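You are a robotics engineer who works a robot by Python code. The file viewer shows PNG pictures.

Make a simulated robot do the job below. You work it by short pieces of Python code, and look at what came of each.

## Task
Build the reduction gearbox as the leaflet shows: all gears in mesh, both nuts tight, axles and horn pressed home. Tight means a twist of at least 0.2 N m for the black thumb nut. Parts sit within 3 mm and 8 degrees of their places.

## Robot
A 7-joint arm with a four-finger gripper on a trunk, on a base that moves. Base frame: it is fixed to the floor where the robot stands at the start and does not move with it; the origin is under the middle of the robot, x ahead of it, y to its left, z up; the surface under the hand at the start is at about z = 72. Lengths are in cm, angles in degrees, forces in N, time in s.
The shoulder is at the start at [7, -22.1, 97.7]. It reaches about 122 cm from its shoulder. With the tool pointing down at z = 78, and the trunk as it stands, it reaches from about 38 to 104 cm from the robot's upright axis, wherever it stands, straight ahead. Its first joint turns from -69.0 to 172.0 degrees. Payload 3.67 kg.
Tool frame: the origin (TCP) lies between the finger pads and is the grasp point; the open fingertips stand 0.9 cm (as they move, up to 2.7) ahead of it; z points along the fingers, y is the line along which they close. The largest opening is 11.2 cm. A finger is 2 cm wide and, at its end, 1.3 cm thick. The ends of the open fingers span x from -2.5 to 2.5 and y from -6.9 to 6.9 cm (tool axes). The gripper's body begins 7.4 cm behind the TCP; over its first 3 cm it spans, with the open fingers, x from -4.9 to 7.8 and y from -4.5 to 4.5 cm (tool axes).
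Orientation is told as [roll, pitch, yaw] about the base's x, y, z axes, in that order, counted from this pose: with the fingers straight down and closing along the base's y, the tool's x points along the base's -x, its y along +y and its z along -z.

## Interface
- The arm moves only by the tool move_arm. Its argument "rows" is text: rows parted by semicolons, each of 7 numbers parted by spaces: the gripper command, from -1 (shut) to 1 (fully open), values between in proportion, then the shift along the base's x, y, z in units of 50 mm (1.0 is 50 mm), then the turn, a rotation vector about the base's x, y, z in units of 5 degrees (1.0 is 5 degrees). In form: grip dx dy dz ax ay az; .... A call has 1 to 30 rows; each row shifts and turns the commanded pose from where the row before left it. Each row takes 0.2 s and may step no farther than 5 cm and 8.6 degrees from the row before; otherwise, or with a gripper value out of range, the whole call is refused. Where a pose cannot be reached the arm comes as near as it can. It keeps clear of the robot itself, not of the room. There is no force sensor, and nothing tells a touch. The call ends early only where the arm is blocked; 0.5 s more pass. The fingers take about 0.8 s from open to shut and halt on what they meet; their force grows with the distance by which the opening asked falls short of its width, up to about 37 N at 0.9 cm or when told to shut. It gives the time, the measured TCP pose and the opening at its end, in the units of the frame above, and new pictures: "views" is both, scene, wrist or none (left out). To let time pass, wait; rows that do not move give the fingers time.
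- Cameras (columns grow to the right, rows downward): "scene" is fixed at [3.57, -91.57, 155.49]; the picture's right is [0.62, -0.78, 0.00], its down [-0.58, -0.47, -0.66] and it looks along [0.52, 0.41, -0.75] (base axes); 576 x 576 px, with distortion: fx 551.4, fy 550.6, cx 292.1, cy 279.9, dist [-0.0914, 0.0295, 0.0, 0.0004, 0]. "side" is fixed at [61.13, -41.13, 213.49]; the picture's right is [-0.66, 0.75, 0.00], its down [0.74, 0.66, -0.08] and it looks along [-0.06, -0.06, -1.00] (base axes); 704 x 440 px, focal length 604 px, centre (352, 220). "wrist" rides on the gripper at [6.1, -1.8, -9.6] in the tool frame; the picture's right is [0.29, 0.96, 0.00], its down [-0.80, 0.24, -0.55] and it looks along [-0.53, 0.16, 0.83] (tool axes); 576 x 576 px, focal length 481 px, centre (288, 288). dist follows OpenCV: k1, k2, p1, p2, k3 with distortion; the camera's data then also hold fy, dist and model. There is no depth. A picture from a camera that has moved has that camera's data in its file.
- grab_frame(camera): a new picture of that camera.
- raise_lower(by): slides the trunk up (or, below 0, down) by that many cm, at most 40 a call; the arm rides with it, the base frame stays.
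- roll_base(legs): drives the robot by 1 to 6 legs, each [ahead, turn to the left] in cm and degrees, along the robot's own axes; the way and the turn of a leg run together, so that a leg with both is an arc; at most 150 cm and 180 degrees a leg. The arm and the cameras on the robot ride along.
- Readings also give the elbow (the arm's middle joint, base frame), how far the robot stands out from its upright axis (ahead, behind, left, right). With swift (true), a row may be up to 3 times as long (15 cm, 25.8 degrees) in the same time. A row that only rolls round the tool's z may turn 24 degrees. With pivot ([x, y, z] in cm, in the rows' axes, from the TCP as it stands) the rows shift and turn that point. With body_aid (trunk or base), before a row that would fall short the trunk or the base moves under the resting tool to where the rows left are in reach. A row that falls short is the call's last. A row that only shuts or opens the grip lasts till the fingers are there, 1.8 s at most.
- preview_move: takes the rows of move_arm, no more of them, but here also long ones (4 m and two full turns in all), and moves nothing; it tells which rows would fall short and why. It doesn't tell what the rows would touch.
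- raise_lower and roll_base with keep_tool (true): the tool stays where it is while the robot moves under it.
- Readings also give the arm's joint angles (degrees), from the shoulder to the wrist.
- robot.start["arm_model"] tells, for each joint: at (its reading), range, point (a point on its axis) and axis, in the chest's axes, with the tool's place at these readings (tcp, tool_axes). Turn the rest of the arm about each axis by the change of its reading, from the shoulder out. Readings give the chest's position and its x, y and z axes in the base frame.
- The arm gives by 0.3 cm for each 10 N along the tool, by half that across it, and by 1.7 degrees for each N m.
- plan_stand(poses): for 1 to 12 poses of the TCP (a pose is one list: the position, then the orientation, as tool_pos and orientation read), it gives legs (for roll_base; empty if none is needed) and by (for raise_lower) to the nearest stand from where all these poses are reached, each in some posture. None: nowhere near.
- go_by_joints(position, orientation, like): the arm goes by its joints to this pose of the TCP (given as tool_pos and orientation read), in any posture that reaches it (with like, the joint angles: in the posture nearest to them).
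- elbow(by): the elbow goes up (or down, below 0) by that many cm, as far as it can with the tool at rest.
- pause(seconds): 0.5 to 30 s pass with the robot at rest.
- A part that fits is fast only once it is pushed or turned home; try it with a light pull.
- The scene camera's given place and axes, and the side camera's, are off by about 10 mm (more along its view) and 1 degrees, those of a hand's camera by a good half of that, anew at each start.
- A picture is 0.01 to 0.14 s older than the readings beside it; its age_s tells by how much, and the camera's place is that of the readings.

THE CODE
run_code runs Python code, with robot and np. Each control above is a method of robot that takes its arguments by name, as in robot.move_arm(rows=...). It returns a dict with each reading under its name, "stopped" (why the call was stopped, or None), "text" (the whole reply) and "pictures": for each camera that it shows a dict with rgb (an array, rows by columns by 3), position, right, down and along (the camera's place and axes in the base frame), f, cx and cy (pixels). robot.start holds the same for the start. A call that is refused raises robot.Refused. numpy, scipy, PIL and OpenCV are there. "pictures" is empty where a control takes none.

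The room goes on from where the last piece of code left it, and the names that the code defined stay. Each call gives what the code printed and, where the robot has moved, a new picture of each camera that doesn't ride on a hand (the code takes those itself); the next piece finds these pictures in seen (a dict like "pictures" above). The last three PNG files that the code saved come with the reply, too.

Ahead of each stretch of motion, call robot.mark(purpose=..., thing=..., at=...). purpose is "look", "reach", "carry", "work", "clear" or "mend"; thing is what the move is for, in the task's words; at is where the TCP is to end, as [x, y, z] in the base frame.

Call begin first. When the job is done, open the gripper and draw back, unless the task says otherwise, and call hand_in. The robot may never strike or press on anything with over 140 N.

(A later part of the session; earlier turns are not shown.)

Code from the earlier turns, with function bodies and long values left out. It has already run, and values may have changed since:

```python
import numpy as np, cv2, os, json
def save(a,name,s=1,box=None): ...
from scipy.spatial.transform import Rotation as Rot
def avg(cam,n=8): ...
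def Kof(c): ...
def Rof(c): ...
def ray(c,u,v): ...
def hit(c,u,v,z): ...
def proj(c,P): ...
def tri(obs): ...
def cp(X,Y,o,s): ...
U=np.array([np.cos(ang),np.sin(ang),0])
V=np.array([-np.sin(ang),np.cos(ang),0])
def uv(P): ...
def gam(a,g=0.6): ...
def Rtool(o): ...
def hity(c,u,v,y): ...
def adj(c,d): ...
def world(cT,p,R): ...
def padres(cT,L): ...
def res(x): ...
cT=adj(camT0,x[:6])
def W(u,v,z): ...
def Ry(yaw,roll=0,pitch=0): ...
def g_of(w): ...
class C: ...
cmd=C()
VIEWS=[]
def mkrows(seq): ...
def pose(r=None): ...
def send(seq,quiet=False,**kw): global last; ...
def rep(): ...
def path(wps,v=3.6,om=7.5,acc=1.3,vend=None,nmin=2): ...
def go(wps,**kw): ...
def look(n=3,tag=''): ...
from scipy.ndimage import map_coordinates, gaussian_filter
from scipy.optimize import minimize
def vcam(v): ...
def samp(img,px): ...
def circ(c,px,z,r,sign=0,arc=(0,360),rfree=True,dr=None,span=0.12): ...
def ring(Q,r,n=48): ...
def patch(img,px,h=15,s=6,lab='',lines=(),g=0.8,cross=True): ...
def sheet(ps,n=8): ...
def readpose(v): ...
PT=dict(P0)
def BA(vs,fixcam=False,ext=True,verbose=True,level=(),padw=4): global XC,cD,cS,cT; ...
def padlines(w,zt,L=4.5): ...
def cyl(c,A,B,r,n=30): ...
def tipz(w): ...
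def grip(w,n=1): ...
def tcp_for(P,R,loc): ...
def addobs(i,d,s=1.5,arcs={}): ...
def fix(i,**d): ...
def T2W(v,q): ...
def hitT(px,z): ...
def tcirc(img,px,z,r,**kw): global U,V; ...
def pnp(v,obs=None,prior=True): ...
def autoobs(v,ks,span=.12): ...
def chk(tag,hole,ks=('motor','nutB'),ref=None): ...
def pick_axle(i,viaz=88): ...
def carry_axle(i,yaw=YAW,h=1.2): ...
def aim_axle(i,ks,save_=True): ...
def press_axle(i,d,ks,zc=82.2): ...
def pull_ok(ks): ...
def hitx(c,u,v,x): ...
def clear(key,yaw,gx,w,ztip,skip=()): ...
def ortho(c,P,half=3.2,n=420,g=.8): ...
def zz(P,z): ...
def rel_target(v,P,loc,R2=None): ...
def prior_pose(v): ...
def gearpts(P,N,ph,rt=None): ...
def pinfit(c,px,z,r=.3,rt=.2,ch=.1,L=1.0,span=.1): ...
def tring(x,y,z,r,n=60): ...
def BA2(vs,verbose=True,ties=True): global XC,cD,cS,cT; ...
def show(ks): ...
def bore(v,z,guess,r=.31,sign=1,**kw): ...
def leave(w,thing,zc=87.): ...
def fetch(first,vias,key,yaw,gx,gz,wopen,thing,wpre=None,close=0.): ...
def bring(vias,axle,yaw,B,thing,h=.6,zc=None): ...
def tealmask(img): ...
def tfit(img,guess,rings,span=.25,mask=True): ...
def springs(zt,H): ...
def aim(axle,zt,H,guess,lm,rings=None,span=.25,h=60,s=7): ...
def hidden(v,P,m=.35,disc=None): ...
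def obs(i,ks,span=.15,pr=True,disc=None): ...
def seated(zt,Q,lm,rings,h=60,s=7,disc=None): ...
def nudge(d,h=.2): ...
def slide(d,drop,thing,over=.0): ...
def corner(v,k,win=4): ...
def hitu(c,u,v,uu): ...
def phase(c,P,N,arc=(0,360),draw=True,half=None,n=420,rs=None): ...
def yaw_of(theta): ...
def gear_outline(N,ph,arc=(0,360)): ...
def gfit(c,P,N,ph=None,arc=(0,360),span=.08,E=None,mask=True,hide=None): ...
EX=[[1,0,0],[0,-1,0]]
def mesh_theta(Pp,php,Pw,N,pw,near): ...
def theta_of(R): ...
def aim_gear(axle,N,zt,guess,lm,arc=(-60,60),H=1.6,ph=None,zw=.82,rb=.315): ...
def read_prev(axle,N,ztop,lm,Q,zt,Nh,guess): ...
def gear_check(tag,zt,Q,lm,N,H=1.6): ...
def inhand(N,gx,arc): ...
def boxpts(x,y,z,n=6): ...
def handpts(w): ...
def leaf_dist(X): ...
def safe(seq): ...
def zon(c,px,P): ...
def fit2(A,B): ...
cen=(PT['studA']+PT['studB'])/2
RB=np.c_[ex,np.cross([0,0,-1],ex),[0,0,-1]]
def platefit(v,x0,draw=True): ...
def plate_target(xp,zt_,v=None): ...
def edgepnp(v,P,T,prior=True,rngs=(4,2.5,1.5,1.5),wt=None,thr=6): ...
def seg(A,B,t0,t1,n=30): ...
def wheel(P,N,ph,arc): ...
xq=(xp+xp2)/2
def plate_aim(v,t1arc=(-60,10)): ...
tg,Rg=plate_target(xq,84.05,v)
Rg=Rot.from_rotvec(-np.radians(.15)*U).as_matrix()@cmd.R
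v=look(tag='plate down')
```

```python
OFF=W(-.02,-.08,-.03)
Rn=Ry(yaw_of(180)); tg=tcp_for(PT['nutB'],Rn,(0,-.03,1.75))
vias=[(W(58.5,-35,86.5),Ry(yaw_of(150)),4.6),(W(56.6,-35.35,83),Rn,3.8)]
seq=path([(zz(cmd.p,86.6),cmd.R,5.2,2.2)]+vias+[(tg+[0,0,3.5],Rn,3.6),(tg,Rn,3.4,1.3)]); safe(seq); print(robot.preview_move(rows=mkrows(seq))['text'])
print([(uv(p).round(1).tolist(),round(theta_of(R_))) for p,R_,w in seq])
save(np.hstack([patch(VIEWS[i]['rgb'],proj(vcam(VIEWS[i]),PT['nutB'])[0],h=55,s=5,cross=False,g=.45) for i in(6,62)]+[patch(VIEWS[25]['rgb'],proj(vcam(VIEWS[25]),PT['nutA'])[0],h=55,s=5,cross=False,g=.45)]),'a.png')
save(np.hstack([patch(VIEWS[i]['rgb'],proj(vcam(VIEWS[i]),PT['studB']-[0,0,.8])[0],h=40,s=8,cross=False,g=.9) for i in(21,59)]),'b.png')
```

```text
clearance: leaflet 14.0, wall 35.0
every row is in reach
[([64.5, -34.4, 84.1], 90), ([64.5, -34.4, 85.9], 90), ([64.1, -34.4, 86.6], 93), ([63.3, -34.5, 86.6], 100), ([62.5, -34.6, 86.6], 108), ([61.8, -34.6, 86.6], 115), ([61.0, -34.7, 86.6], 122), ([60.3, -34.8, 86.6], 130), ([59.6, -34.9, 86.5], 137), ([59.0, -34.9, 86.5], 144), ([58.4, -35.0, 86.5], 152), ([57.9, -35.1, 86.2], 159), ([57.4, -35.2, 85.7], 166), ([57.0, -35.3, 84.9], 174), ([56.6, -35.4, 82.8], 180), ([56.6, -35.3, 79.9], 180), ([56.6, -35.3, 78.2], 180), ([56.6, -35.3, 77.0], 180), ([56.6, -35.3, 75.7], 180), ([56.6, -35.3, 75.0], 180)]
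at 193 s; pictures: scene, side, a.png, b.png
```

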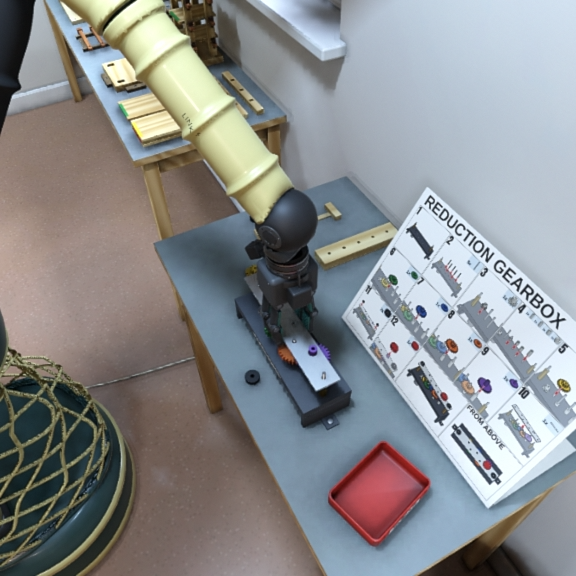

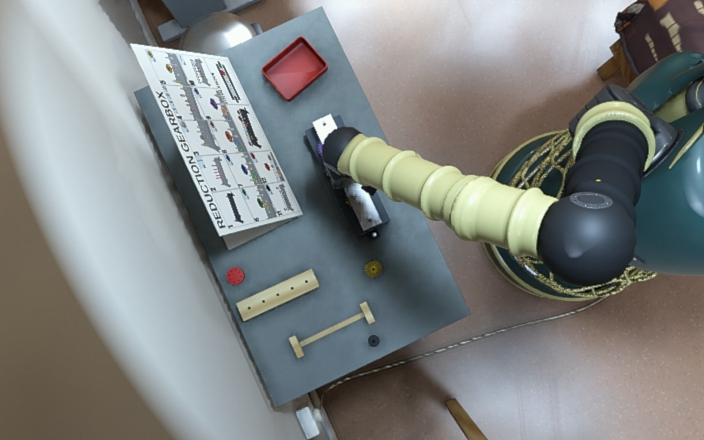

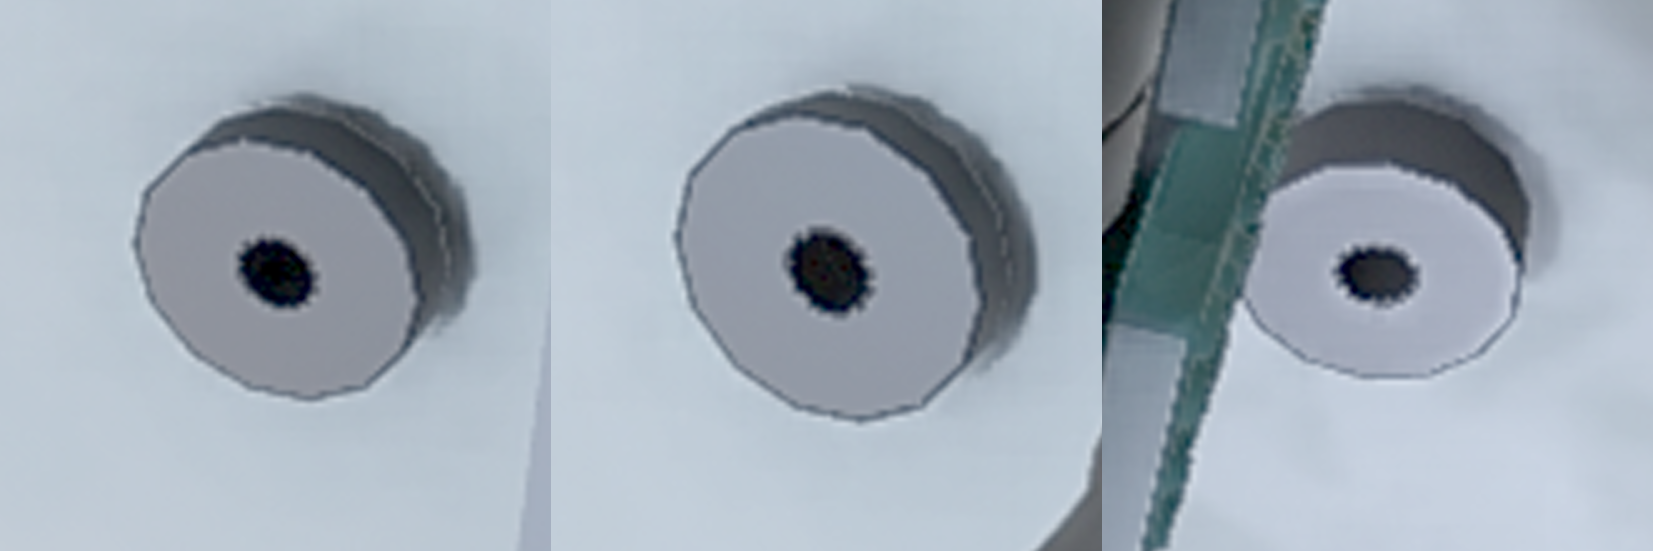

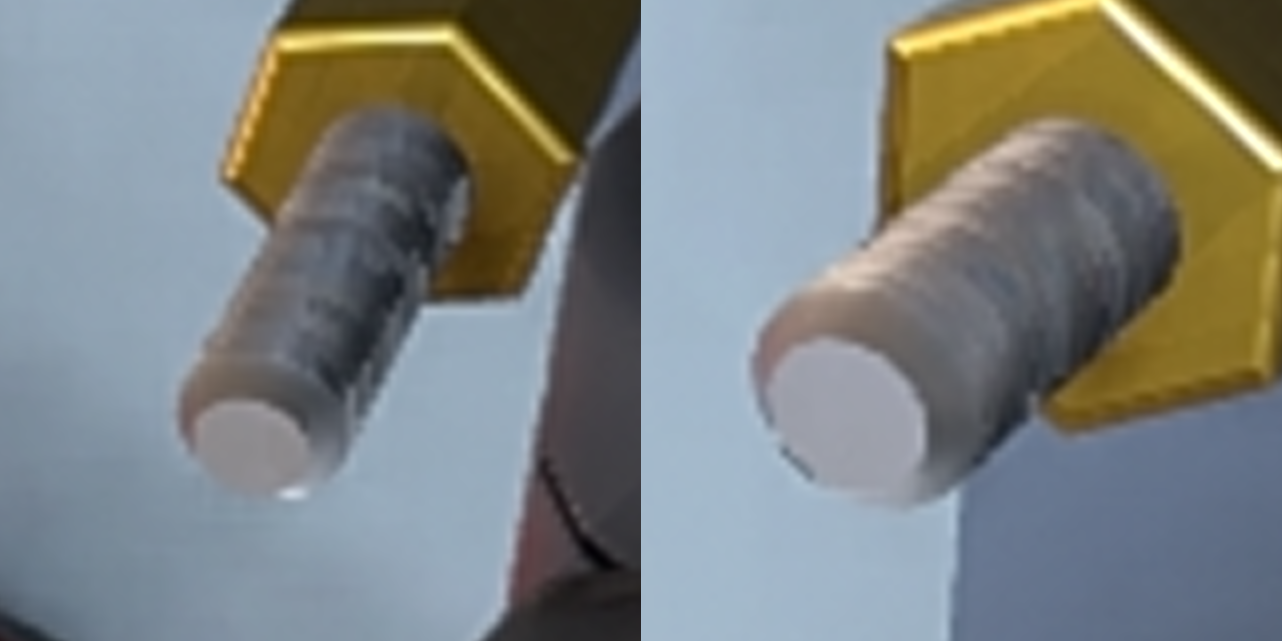

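```python
first=leave(5.2,'top plate',86.6)
robot.mark(purpose='reach',thing='black thumb nut',at=tg.round(1).tolist())
go(first+vias+[(tg+[0,0,2.0],Rn,3.6,2.)])
v=look(tag='over nutB'); prior_pose(v)
def nutfit(c,P,ph=None,E=None,span=.15,rv=1.335):
    """14-sided top face with its bore"""
    E=np.array([U,V]) if E is None else np.array(E,float)
    I=gaussian_filter(gam(c['rgb'],.55).astype(float),(.6,.6,0)); M=tealmask(c['rgb']); dr=.9*np.linalg.norm(P-c['position'])/c['f']
    a=np.arange(15)*2*np.pi/14; Vx=rv*np.c_[np.cos(a),np.sin(a)]; t=np.linspace(.08,.92,8)[:,None]
    O=np.vstack([Vx[i]+t*(Vx[i+1]-Vx[i]) for i in range(14)]); Nn=np.repeat(np.c_[np.cos(a[:14]+np.pi/14),np.sin(a[:14]+np.pi/14)],8,0)
    b=np.linspace(0,2*np.pi,40,endpoint=False); Bn=np.c_[np.cos(b),np.sin(b)]
    def pts(x):
        a=np.radians(x[2]); Rm=np.array([[np.cos(a),-np.sin(a)],[np.sin(a),np.cos(a)]])
        return P+(np.vstack([O*x[3],Bn*.36])@Rm.T+x[:2])@E,(np.vstack([Nn,Bn])@Rm.T)@E
    def sc_(x):
        X,n=pts(np.array(x)); px=proj(c,X); ok=(samp(M,px)<.01)
        g=np.linalg.norm(samp(I,proj(c,X+dr*n))-samp(I,proj(c,X-dr*n)),axis=1); return -np.sum(ok*np.sqrt(g+1))/len(g)
    g=np.linspace(-span,span,9); rng=np.linspace(0,360/14,8,endpoint=False) if ph is None else [ph]
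    b0=min(([a_,b_,p,s_] for a_ in g for b_ in g for p in rng for s_ in(.975,1.)),key=sc_)
    x=minimize(sc_,b0,method='Nelder-Mead',options=dict(initial_simplex=np.array(b0)+np.r_[np.zeros((1,4)),np.diag([.02,.02,2,.01])],xatol=1e-3,fatol=1e-4)).x
    return P+x[:2]@E,x[2]%(360/14),x[3]*rv,proj(c,pts(x)[0])
c=vcam(v); Pn,phn,rn,L=nutfit(c,PT['nutB']); print(uv(Pn),phn,rn,'map',uv(PT['nutB']))
save(patch(v['rgb'],proj(c,Pn)[0],h=90,s=5,lines=[L,proj(c,ring(Pn-[0,0,1.2],1.32))],cross=False,g=.55),'a.png')
```

```text
t 197.9 uvz [ 56.48 -35.43  76.91] ori [0.1, -0.1, -22.9] err uvz [-0.14 -0.13 -0.12] rot [ 0.05 -0.13 -0.1 ] open 3.62 j [159.6, 16.0, -43.8, 135.1, 9.9, -19.6, -32.4]
view 66 over nutB cam in tool [ 5.957 -1.801 -9.724] [-0.007  0.047  0.019]
[ 56.57 -35.47  73.25] 4.203032129781884 1.3496433438023991 map [ 56.6  -35.41  73.25]
at 198 s; pictures: scene, side, a.png
```

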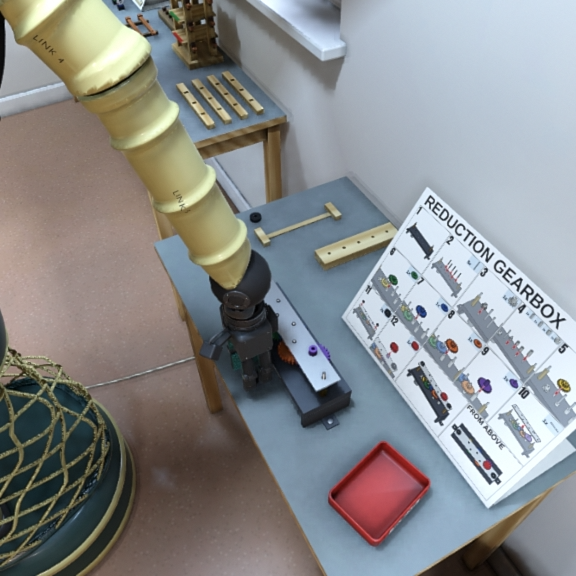

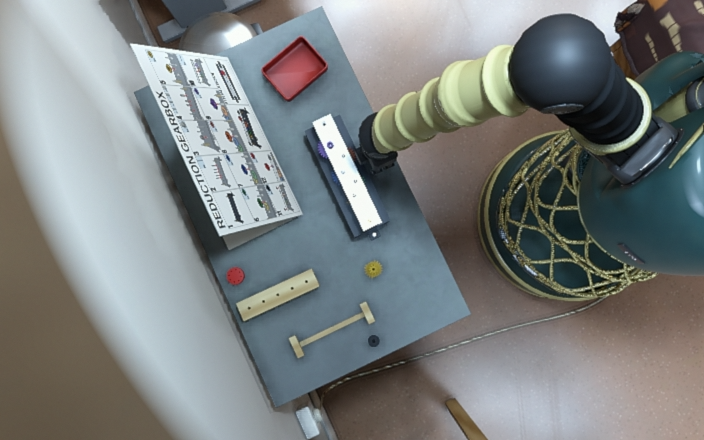

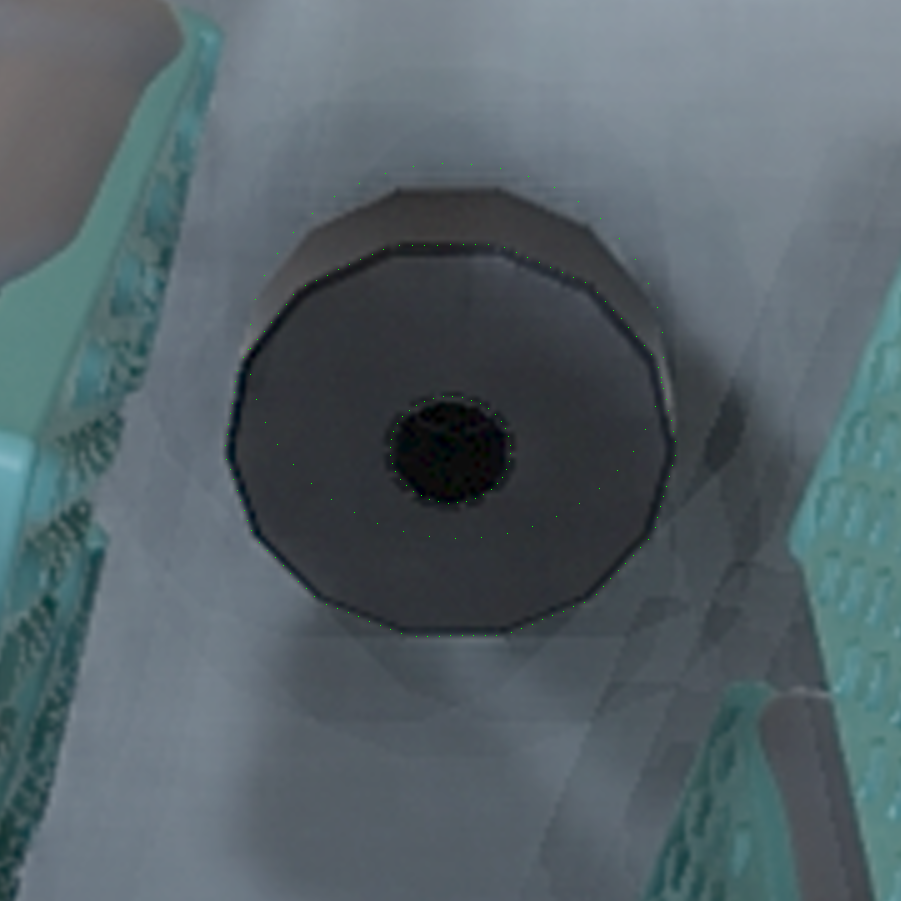

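```python
tg=rel_target(v,Pn,(0,-.035,1.72))
send(path([(tg+[0,0,.8],Rn,3.4,.8),(tg,Rn,3.3,.7)])+[(tg,Rn,2.6),(tg,Rn,0.)])
v=look(tag='nutB gripped'); prior_pose(v); zt=(v['pe'][2]*2+cmd.p[2]-.05)/3-73.25; print(zt)
def nut_in_hand(v,zt,guess=(0,-.035),name='a.png'):
    ct=dict(cT); ct['rgb']=v['rgb']; P,ph,r,L=nutfit(ct,np.array([guess[0],guess[1],zt]),E=EX); print('nut in tool',P.round(3),'phase',round(ph,1),'r',round(r,3))
    if name: save(patch(v['rgb'],proj(cT,P)[0],h=100,s=4,lines=[L],cross=False,g=.5),name)
    return P,ph,r
Q,phn,rn=nut_in_hand(v,zt)
```

```text
t 199.9 uvz [ 56.59 -35.42  75.13] ori [0.1, 0.0, -22.9] err uvz [-0.05 -0.12  0.1 ] rot [ 0.09 -0.04 -0.1 ] open 2.47 j [158.1, 17.9, -43.1, 135.1, 9.9, -17.3, -32.4]
view 67 nutB gripped cam in tool [ 6.159 -1.825 -9.453] [-0.085  0.054  0.122]
1.7827702317468521
nut in tool [ 0.005 -0.038  1.783] phase 2.8 r 1.305
at 200 s; pictures: scene, side, a.png
```

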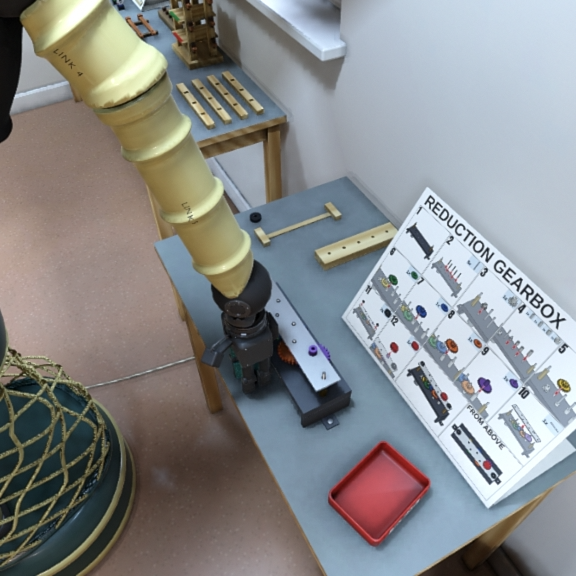

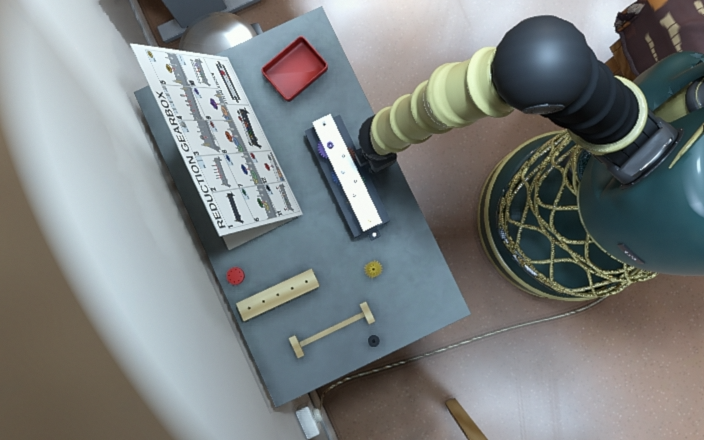

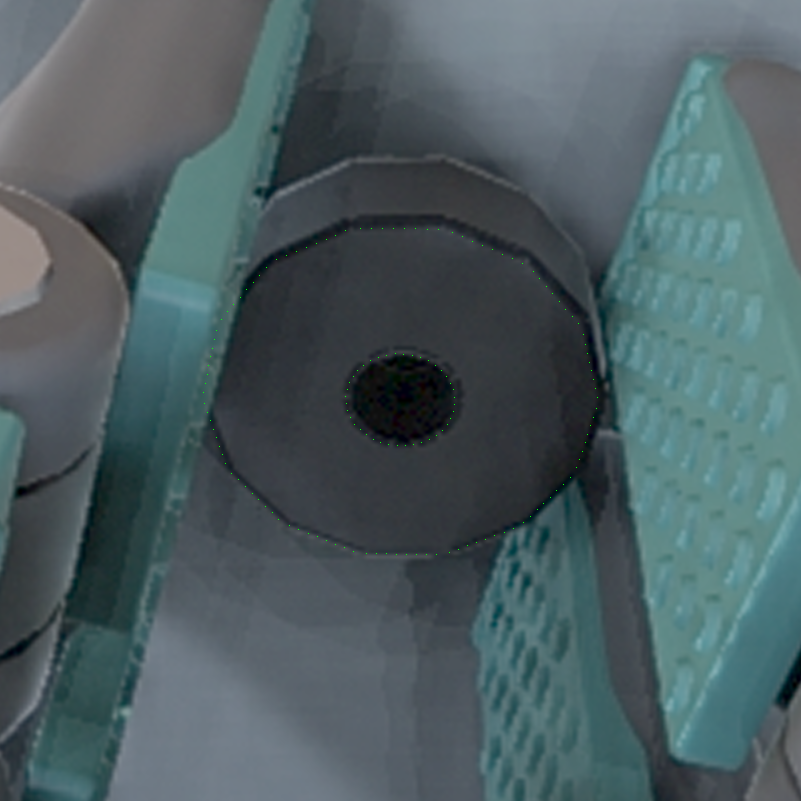

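```python
HN=1.25; TH0=295.
R=Ry(yaw_of(TH0)); OFF=W(-.03,-.08,-.02)
tg=tcp_for(PT['studB'],R,Q+[0,0,HN])+[0,0,.45]; p0=cmd.p.copy()
wps=[(p0+[0,0,4],cmd.R.copy(),0.,2.5),(W(56.9,-35.8,85.5),Ry(yaw_of(183)),0.),(W(60,-41,88.4),Ry(yaw_of(232)),0.),(tg+[0,0,1.2],R,0.),(tg,R,0.,.8)]
seq=path(wps); safe(seq); print(robot.preview_move(rows=mkrows(seq))['text'])
robot.mark(purpose='carry',thing='black thumb nut',at=(tg-[0,0,.6]).round(1).tolist())
send(seq)
v=look(tag='nutB hover'); prior_pose(v); save(gam(v,.7),'b.png',1.5)
Q,phn,rn=nut_in_hand(v,zt)
```

```text
clearance: leaflet 15.6, wall 33.1
every row is in reach
t 204.8 uvz [ 64.3  -46.23  86.86] ori [-0.4, 0.0, 92.2] err uvz [-0.09 -0.03 -0.13] rot [ 0.02 -0.4   0.  ] open 2.47 j [164.3, 17.3, -51.3, 117.9, 3.3, -38.8, -148.1]
view 68 nutB hover cam in tool [ 5.999 -2.018 -9.546] [-0.106  0.069  0.133]
nut in tool [ 0.038 -0.022  1.783] phase 4.8 r 1.345
at 205 s; pictures: scene, side, b.png, a.png
```

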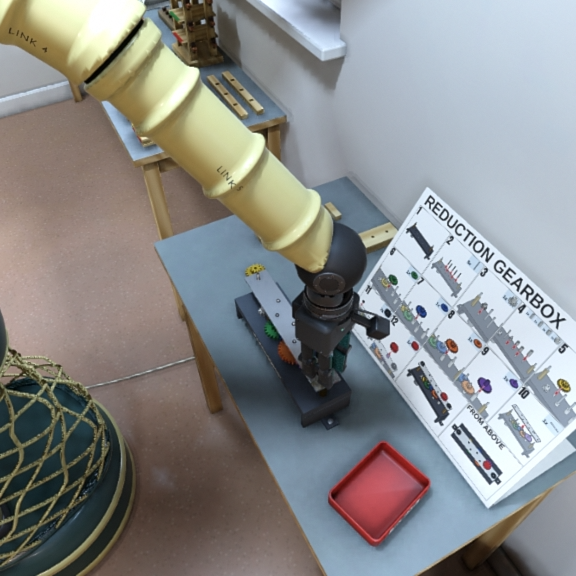

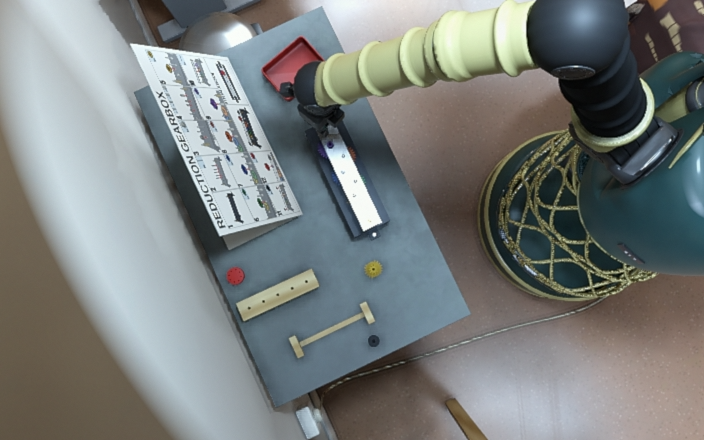

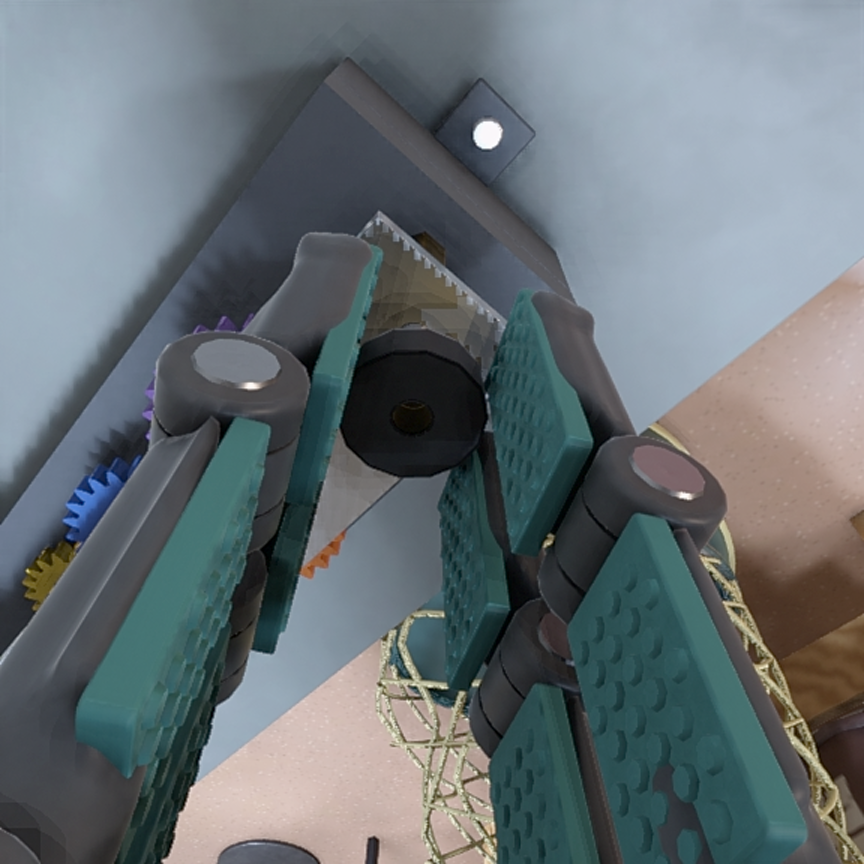

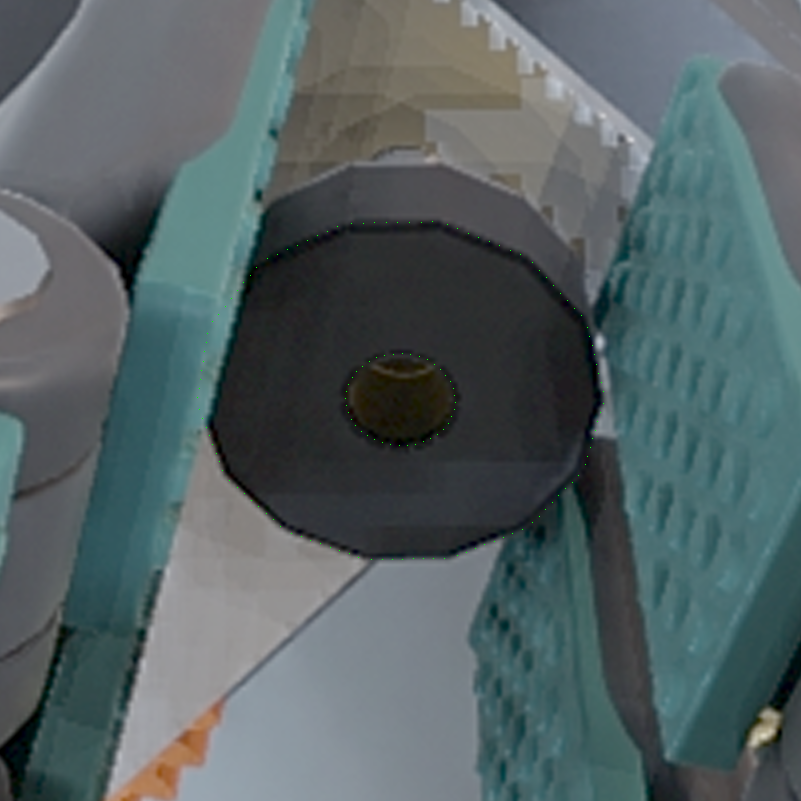

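```python
def vis_edges(v,segs,n=60,disc=None):
    P=[];T=[]; c=vcam(v)
    for A,B in segs:
        p,t=seg(A,B,.01,.99,n); px=proj(c,p); dep=(p-c['position'])@c['along']
        for a,b,q,dd in zip(p,t,px,dep):
            if dd>1 and (q>4).all() and (q<572).all() and not hidden(v,a,m=.45,disc=disc): P.append(a);T.append(b)
    return np.array(P),np.array(T)
def plate_pt(x,y,z=81.96): return zz(cen,z)+RB@np.array([x,y,0])+W(0,.01,0)
def under_plate(v,P):
    c=vcam(v)['position']; X=c+(P-c)*((81.96-c[2])/(P[:,2]-c[2]))[:,None]; q=(X-cen)@RB
    X2=c+(P-c)*((81.5-c[2])/(P[:,2]-c[2]))[:,None]; q2=(X2-cen)@RB
    return ((np.abs(q[:,0])<13.6)&(np.abs(q[:,1])<2.5))|((np.abs(q2[:,0])<13.6)&(np.abs(q2[:,1])<2.5))
def basepose(v,end,disc=None,name='b.png',plate_w=.4,prior=True):
    prior_pose(v); s_=-1 if end=='B' else 1
    P,T=vis_edges(v,[(PT['bc1'],PT['bc2']),(PT['bc2'],PT['bc3']),(PT['bc3'],PT['bc4']),(PT['bc4'],PT['bc1'])],disc=disc)
    if len(P): m=~under_plate(v,P); P,T=P[m],T[m]
    P2,T2=vis_edges(v,[(plate_pt(s_*13.3,-2.195),plate_pt(s_*13.3,2.195)),(plate_pt(s_*13.3,2.195),plate_pt(s_*3,2.195)),(plate_pt(s_*13.3,-2.195),plate_pt(s_*3,-2.195))],n=30,disc=disc)
    wt=np.r_[np.ones(len(P)),np.full(len(P2),plate_w)]
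    L=edgepnp(v,np.vstack([P.reshape(-1,3),P2.reshape(-1,3)]),np.vstack([T.reshape(-1,3),T2.reshape(-1,3)]),wt=wt,prior=prior)
    if name:
        a=cv2.resize(gam(v,.7),None,fx=2,fy=2,interpolation=cv2.INTER_CUBIC)
        for q in L: cv2.circle(a,(int(round(q[0]*2+.5)),int(round(q[1]*2+.5))),1,(0,255,0),-1)
        save(a[:900],name)
Q=np.array([.02,-.03,zt]); ND=[(0,0,zt,1.35),(0,0,zt+.9,1.35)]
v=VIEWS[-1]; basepose(v,'B',ND); d=PT['studB']-T2W(v,Q+[0,0,HN]); print(uv(d))
```

```text
pose err uvz [-0.09 -0.08 -0.14] rot [-0.01 -0.22 -0.07] edges 99 med 0.13 pts 
[ 0.05  0.01 -0.33]
at 205 s; pictures: b.png
```

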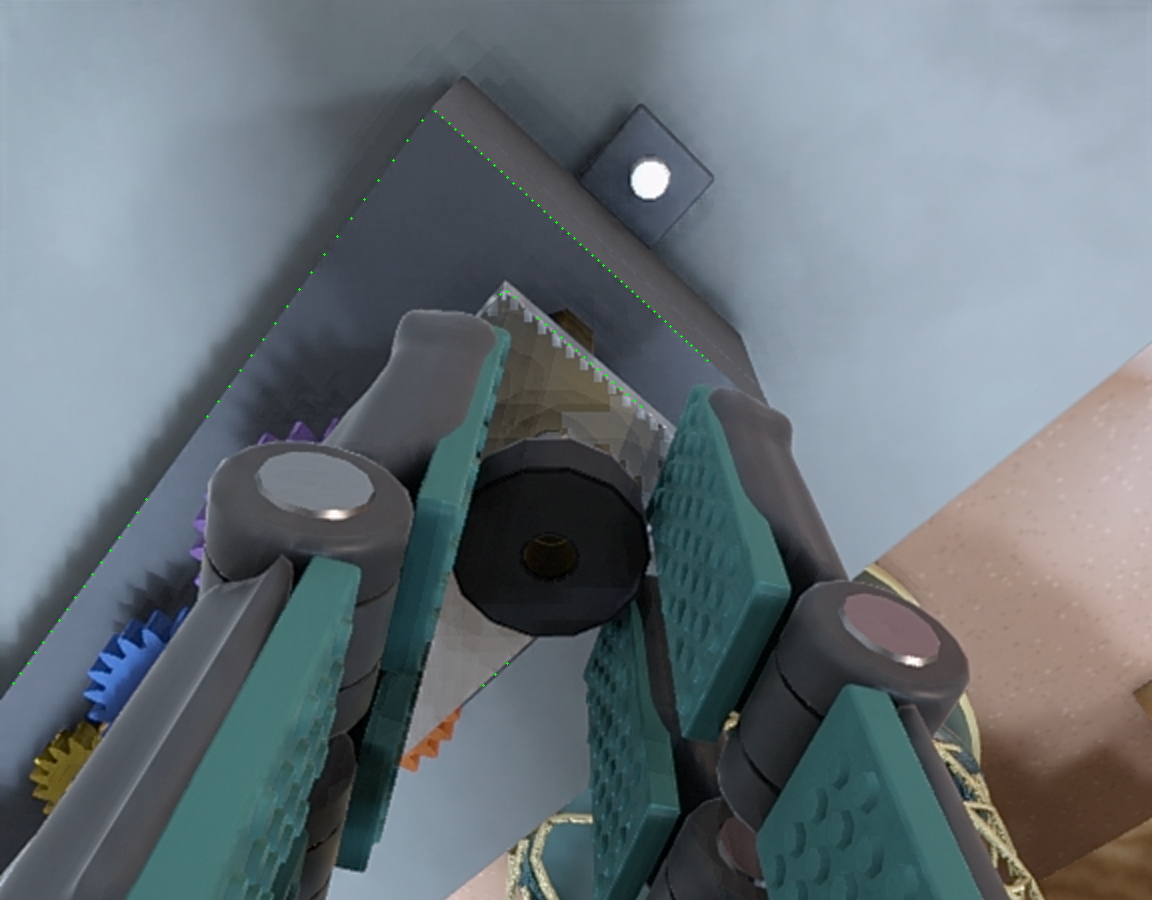

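```python
p1=cmd.p+d*[.8,.8,1]; R=cmd.R.copy()
go([(p1+[0,0,.12],R,0.,.25),(p1-[0,0,.5],R,0.,.2)])
def nutstate(end,tag,prior=False):
    v=look(tag=tag); basepose(v,end,ND,prior=prior); P,ph,r=nut_in_hand(v,zt,Q[:2])
    Wn=T2W(v,P); print('nut top',uv(Wn),'bottom above plate',round(Wn[2]-HN-81.96,3),'off stud',uv(Wn-PT['stud'+end])[:2],'theta',round(theta_of(v['Re']),2),'cmd',round(theta_of(cmd.R),2),'nut angle',round((theta_of(v['Re'])+ph)%(360/14),1))
    return v
v=nutstate('B','nutB on tip')
```

```text
t 206.1 uvz [ 64.37 -46.35  86.07] ori [-0.3, 0.0, 92.1] err uvz [-0.05 -0.17 -0.09] rot [ 0.01 -0.3  -0.1 ] open 2.47 j [163.8, 17.9, -51.1, 117.9, 3.2, -38.1, -148.0]
view 69 nutB on tip cam in tool [ 6.094 -1.949 -9.69 ] [ 0.036  0.02  -0.026]
pose err uvz [-0.07 -0.17 -0.05] rot [ 0.02 -0.31 -0.1 ] edges 87 med 0.14 pts 
nut in tool [ 0.043 -0.023  1.783] phase 4.5 r 1.344
nut top [ 64.4  -46.37  84.33] bottom above plate 1.117 off stud [ 0.01 -0.11] theta 294.9 cmd 295.0 nut angle 16.6
at 206 s; pictures: scene, side, b.png, a.png
```

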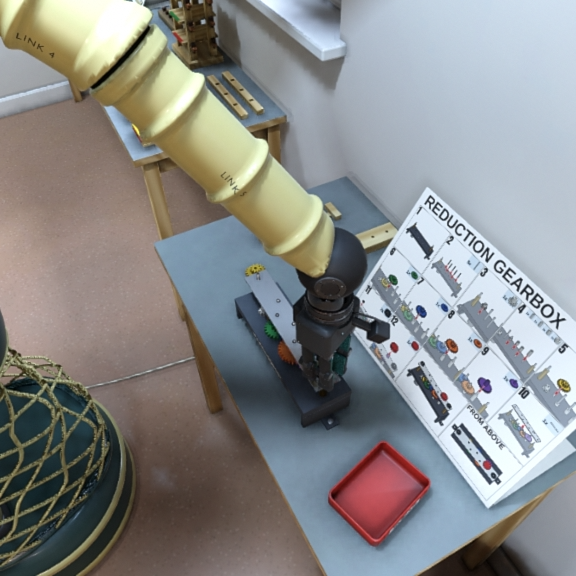

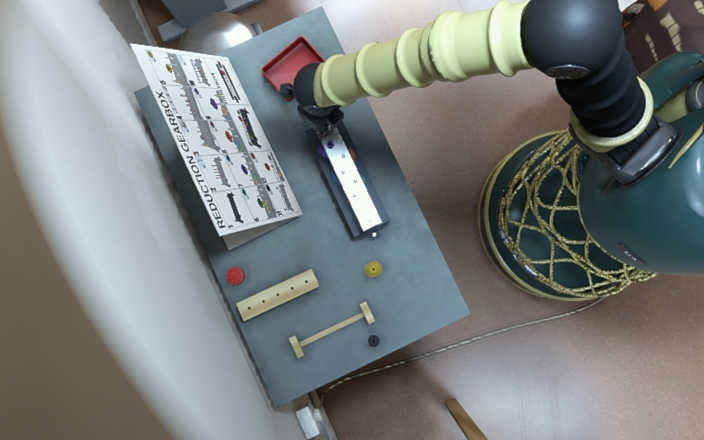

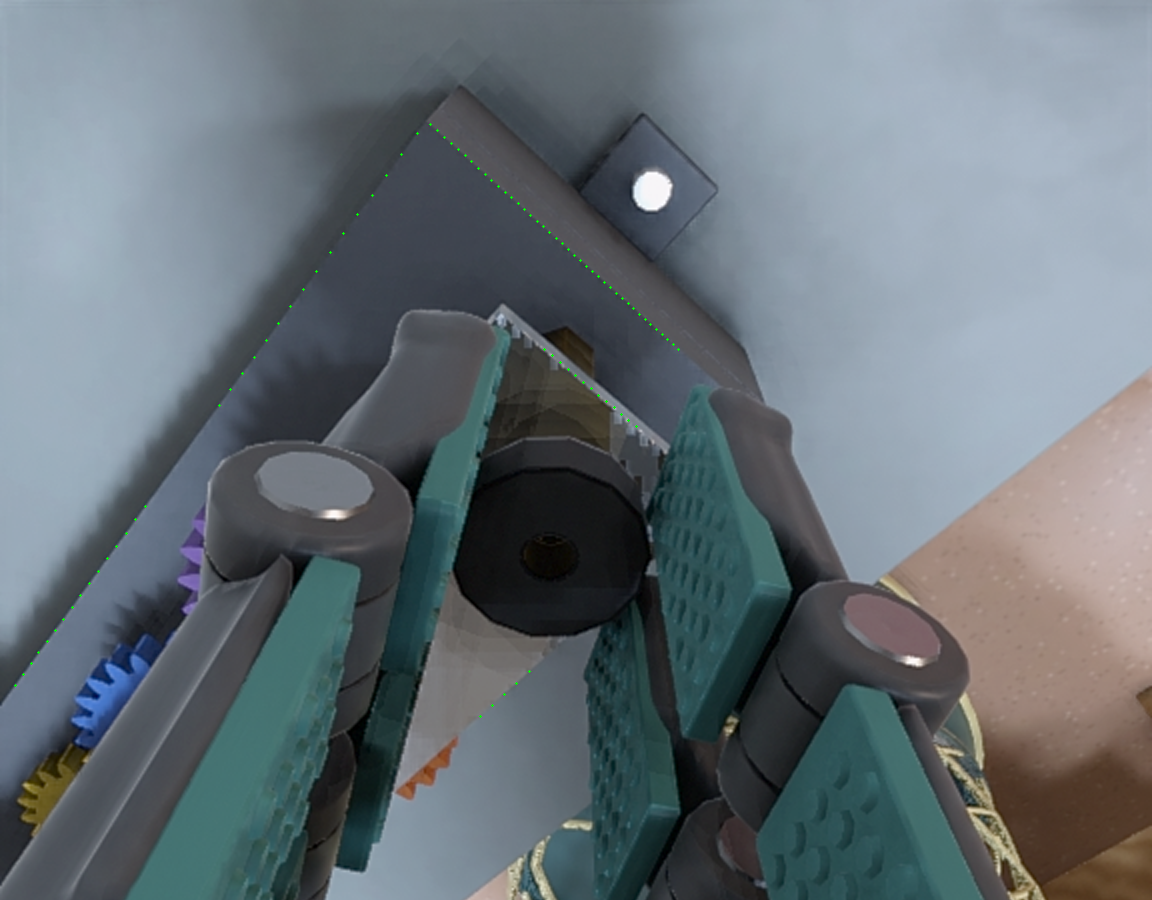

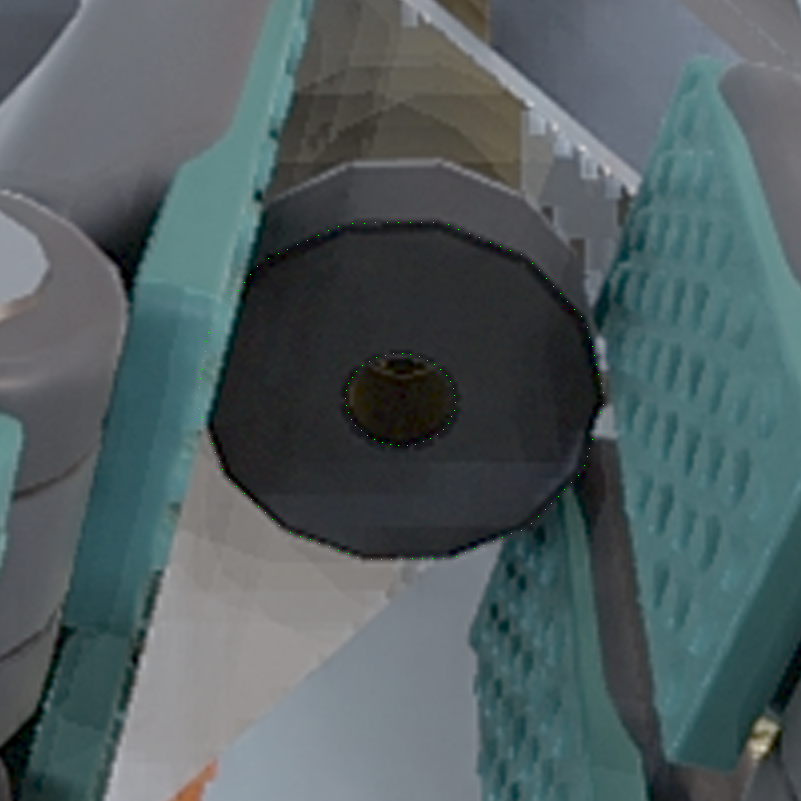

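```python
go([(cmd.p+W(0,.09,-.08),R,0.,.15),(cmd.p+W(0,.09,-.42),R,0.,.2)])
v=nutstate('B','nutB lower')
```

```text
t 206.9 uvz [ 64.33 -46.17  85.64] ori [-0.3, 0.1, 92.1] err uvz [-0.1  -0.08 -0.1 ] rot [-0.09 -0.3  -0.1 ] open 2.47 j [163.1, 17.7, -51.2, 118.2, 4.5, -37.5, -148.9]
view 70 nutB lower cam in tool [ 6.142 -1.718 -9.76 ] [-0.026  0.013  0.1  ]
pose err uvz [-0.08 -0.12 -0.03] rot [-0.08 -0.3  -0.16] edges 89 med 0.13 pts 
nut in tool [ 0.039 -0.024  1.783] phase 4.4 r 1.347
nut top [ 64.39 -46.23  83.93] bottom above plate 0.721 off stud [-0.    0.03] theta 294.84 cmd 295.0 nut angle 16.4
at 207 s; pictures: scene, side, b.png, a.png
```

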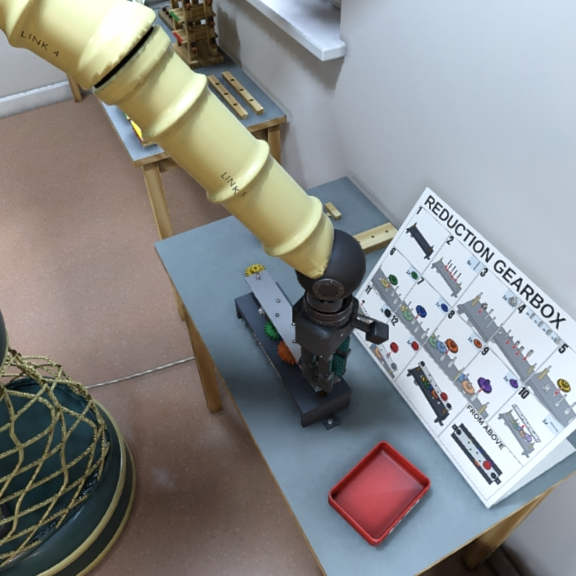

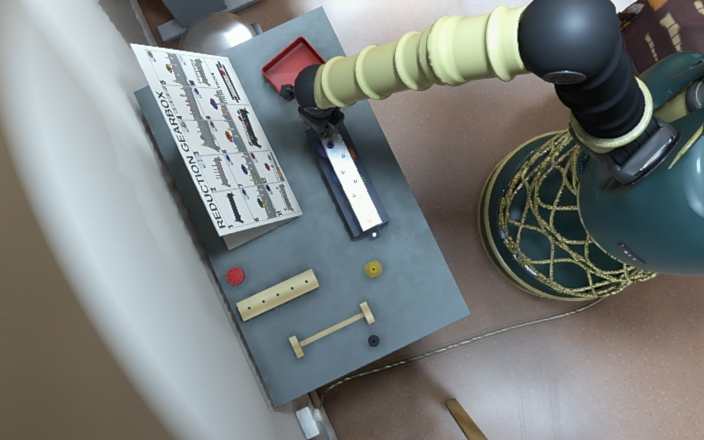

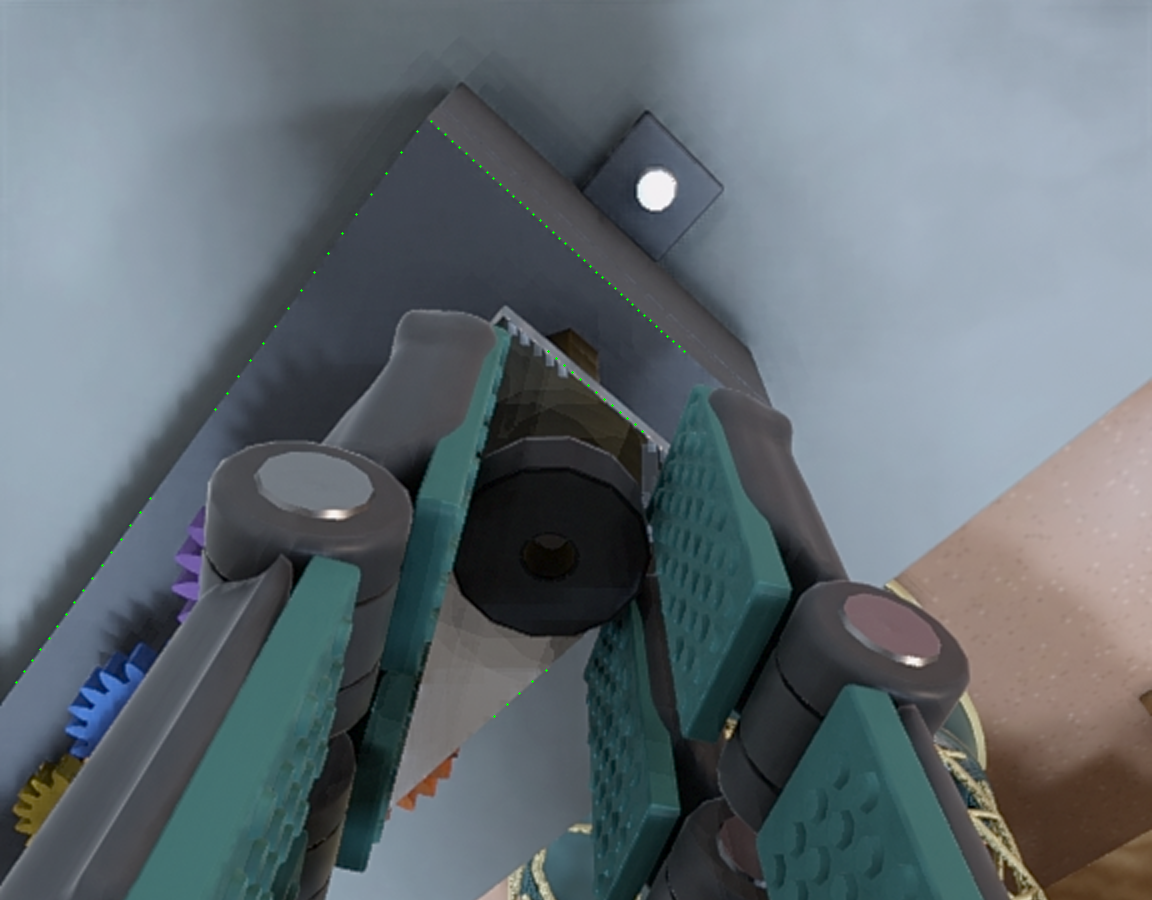

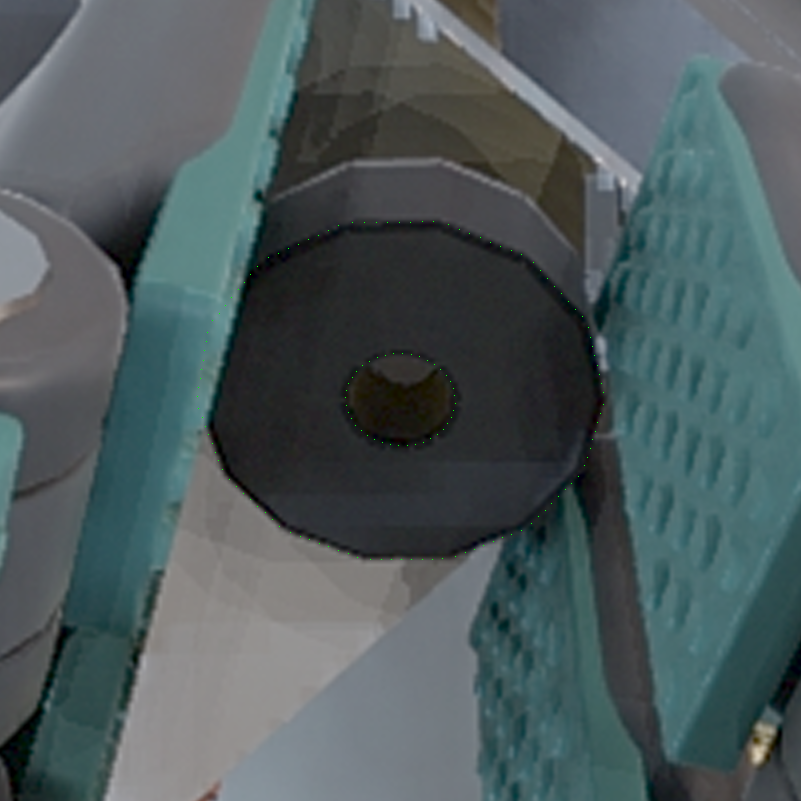

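```python
go([(cmd.p+W(0,-.01,-.33),R,0.,.2)])
v=nutstate('B','nutB on thread')
```

```text
t 207.6 uvz [ 64.43 -46.15  85.39] ori [-0.1, 0.1, 92.1] err uvz [ 0.   -0.05 -0.02] rot [-0.1 -0.1 -0.1] open 2.47 j [162.7, 17.9, -51.1, 118.1, 4.4, -37.3, -148.8]
view 71 nutB on thread cam in tool [ 6.188 -1.852 -9.656] [ 0.033 -0.02   0.104]
pose err uvz [-0.05 -0.16  0.01] rot [-0.08 -0.11 -0.16] edges 84 med 0.13 pts 
nut in tool [ 0.044 -0.03   1.783] phase 3.4 r 1.35
nut top [ 64.42 -46.29  83.64] bottom above plate 0.43 off stud [ 0.03 -0.03] theta 294.84 cmd 295.0 nut angle 15.4
at 208 s; pictures: scene, side, b.png, a.png
```

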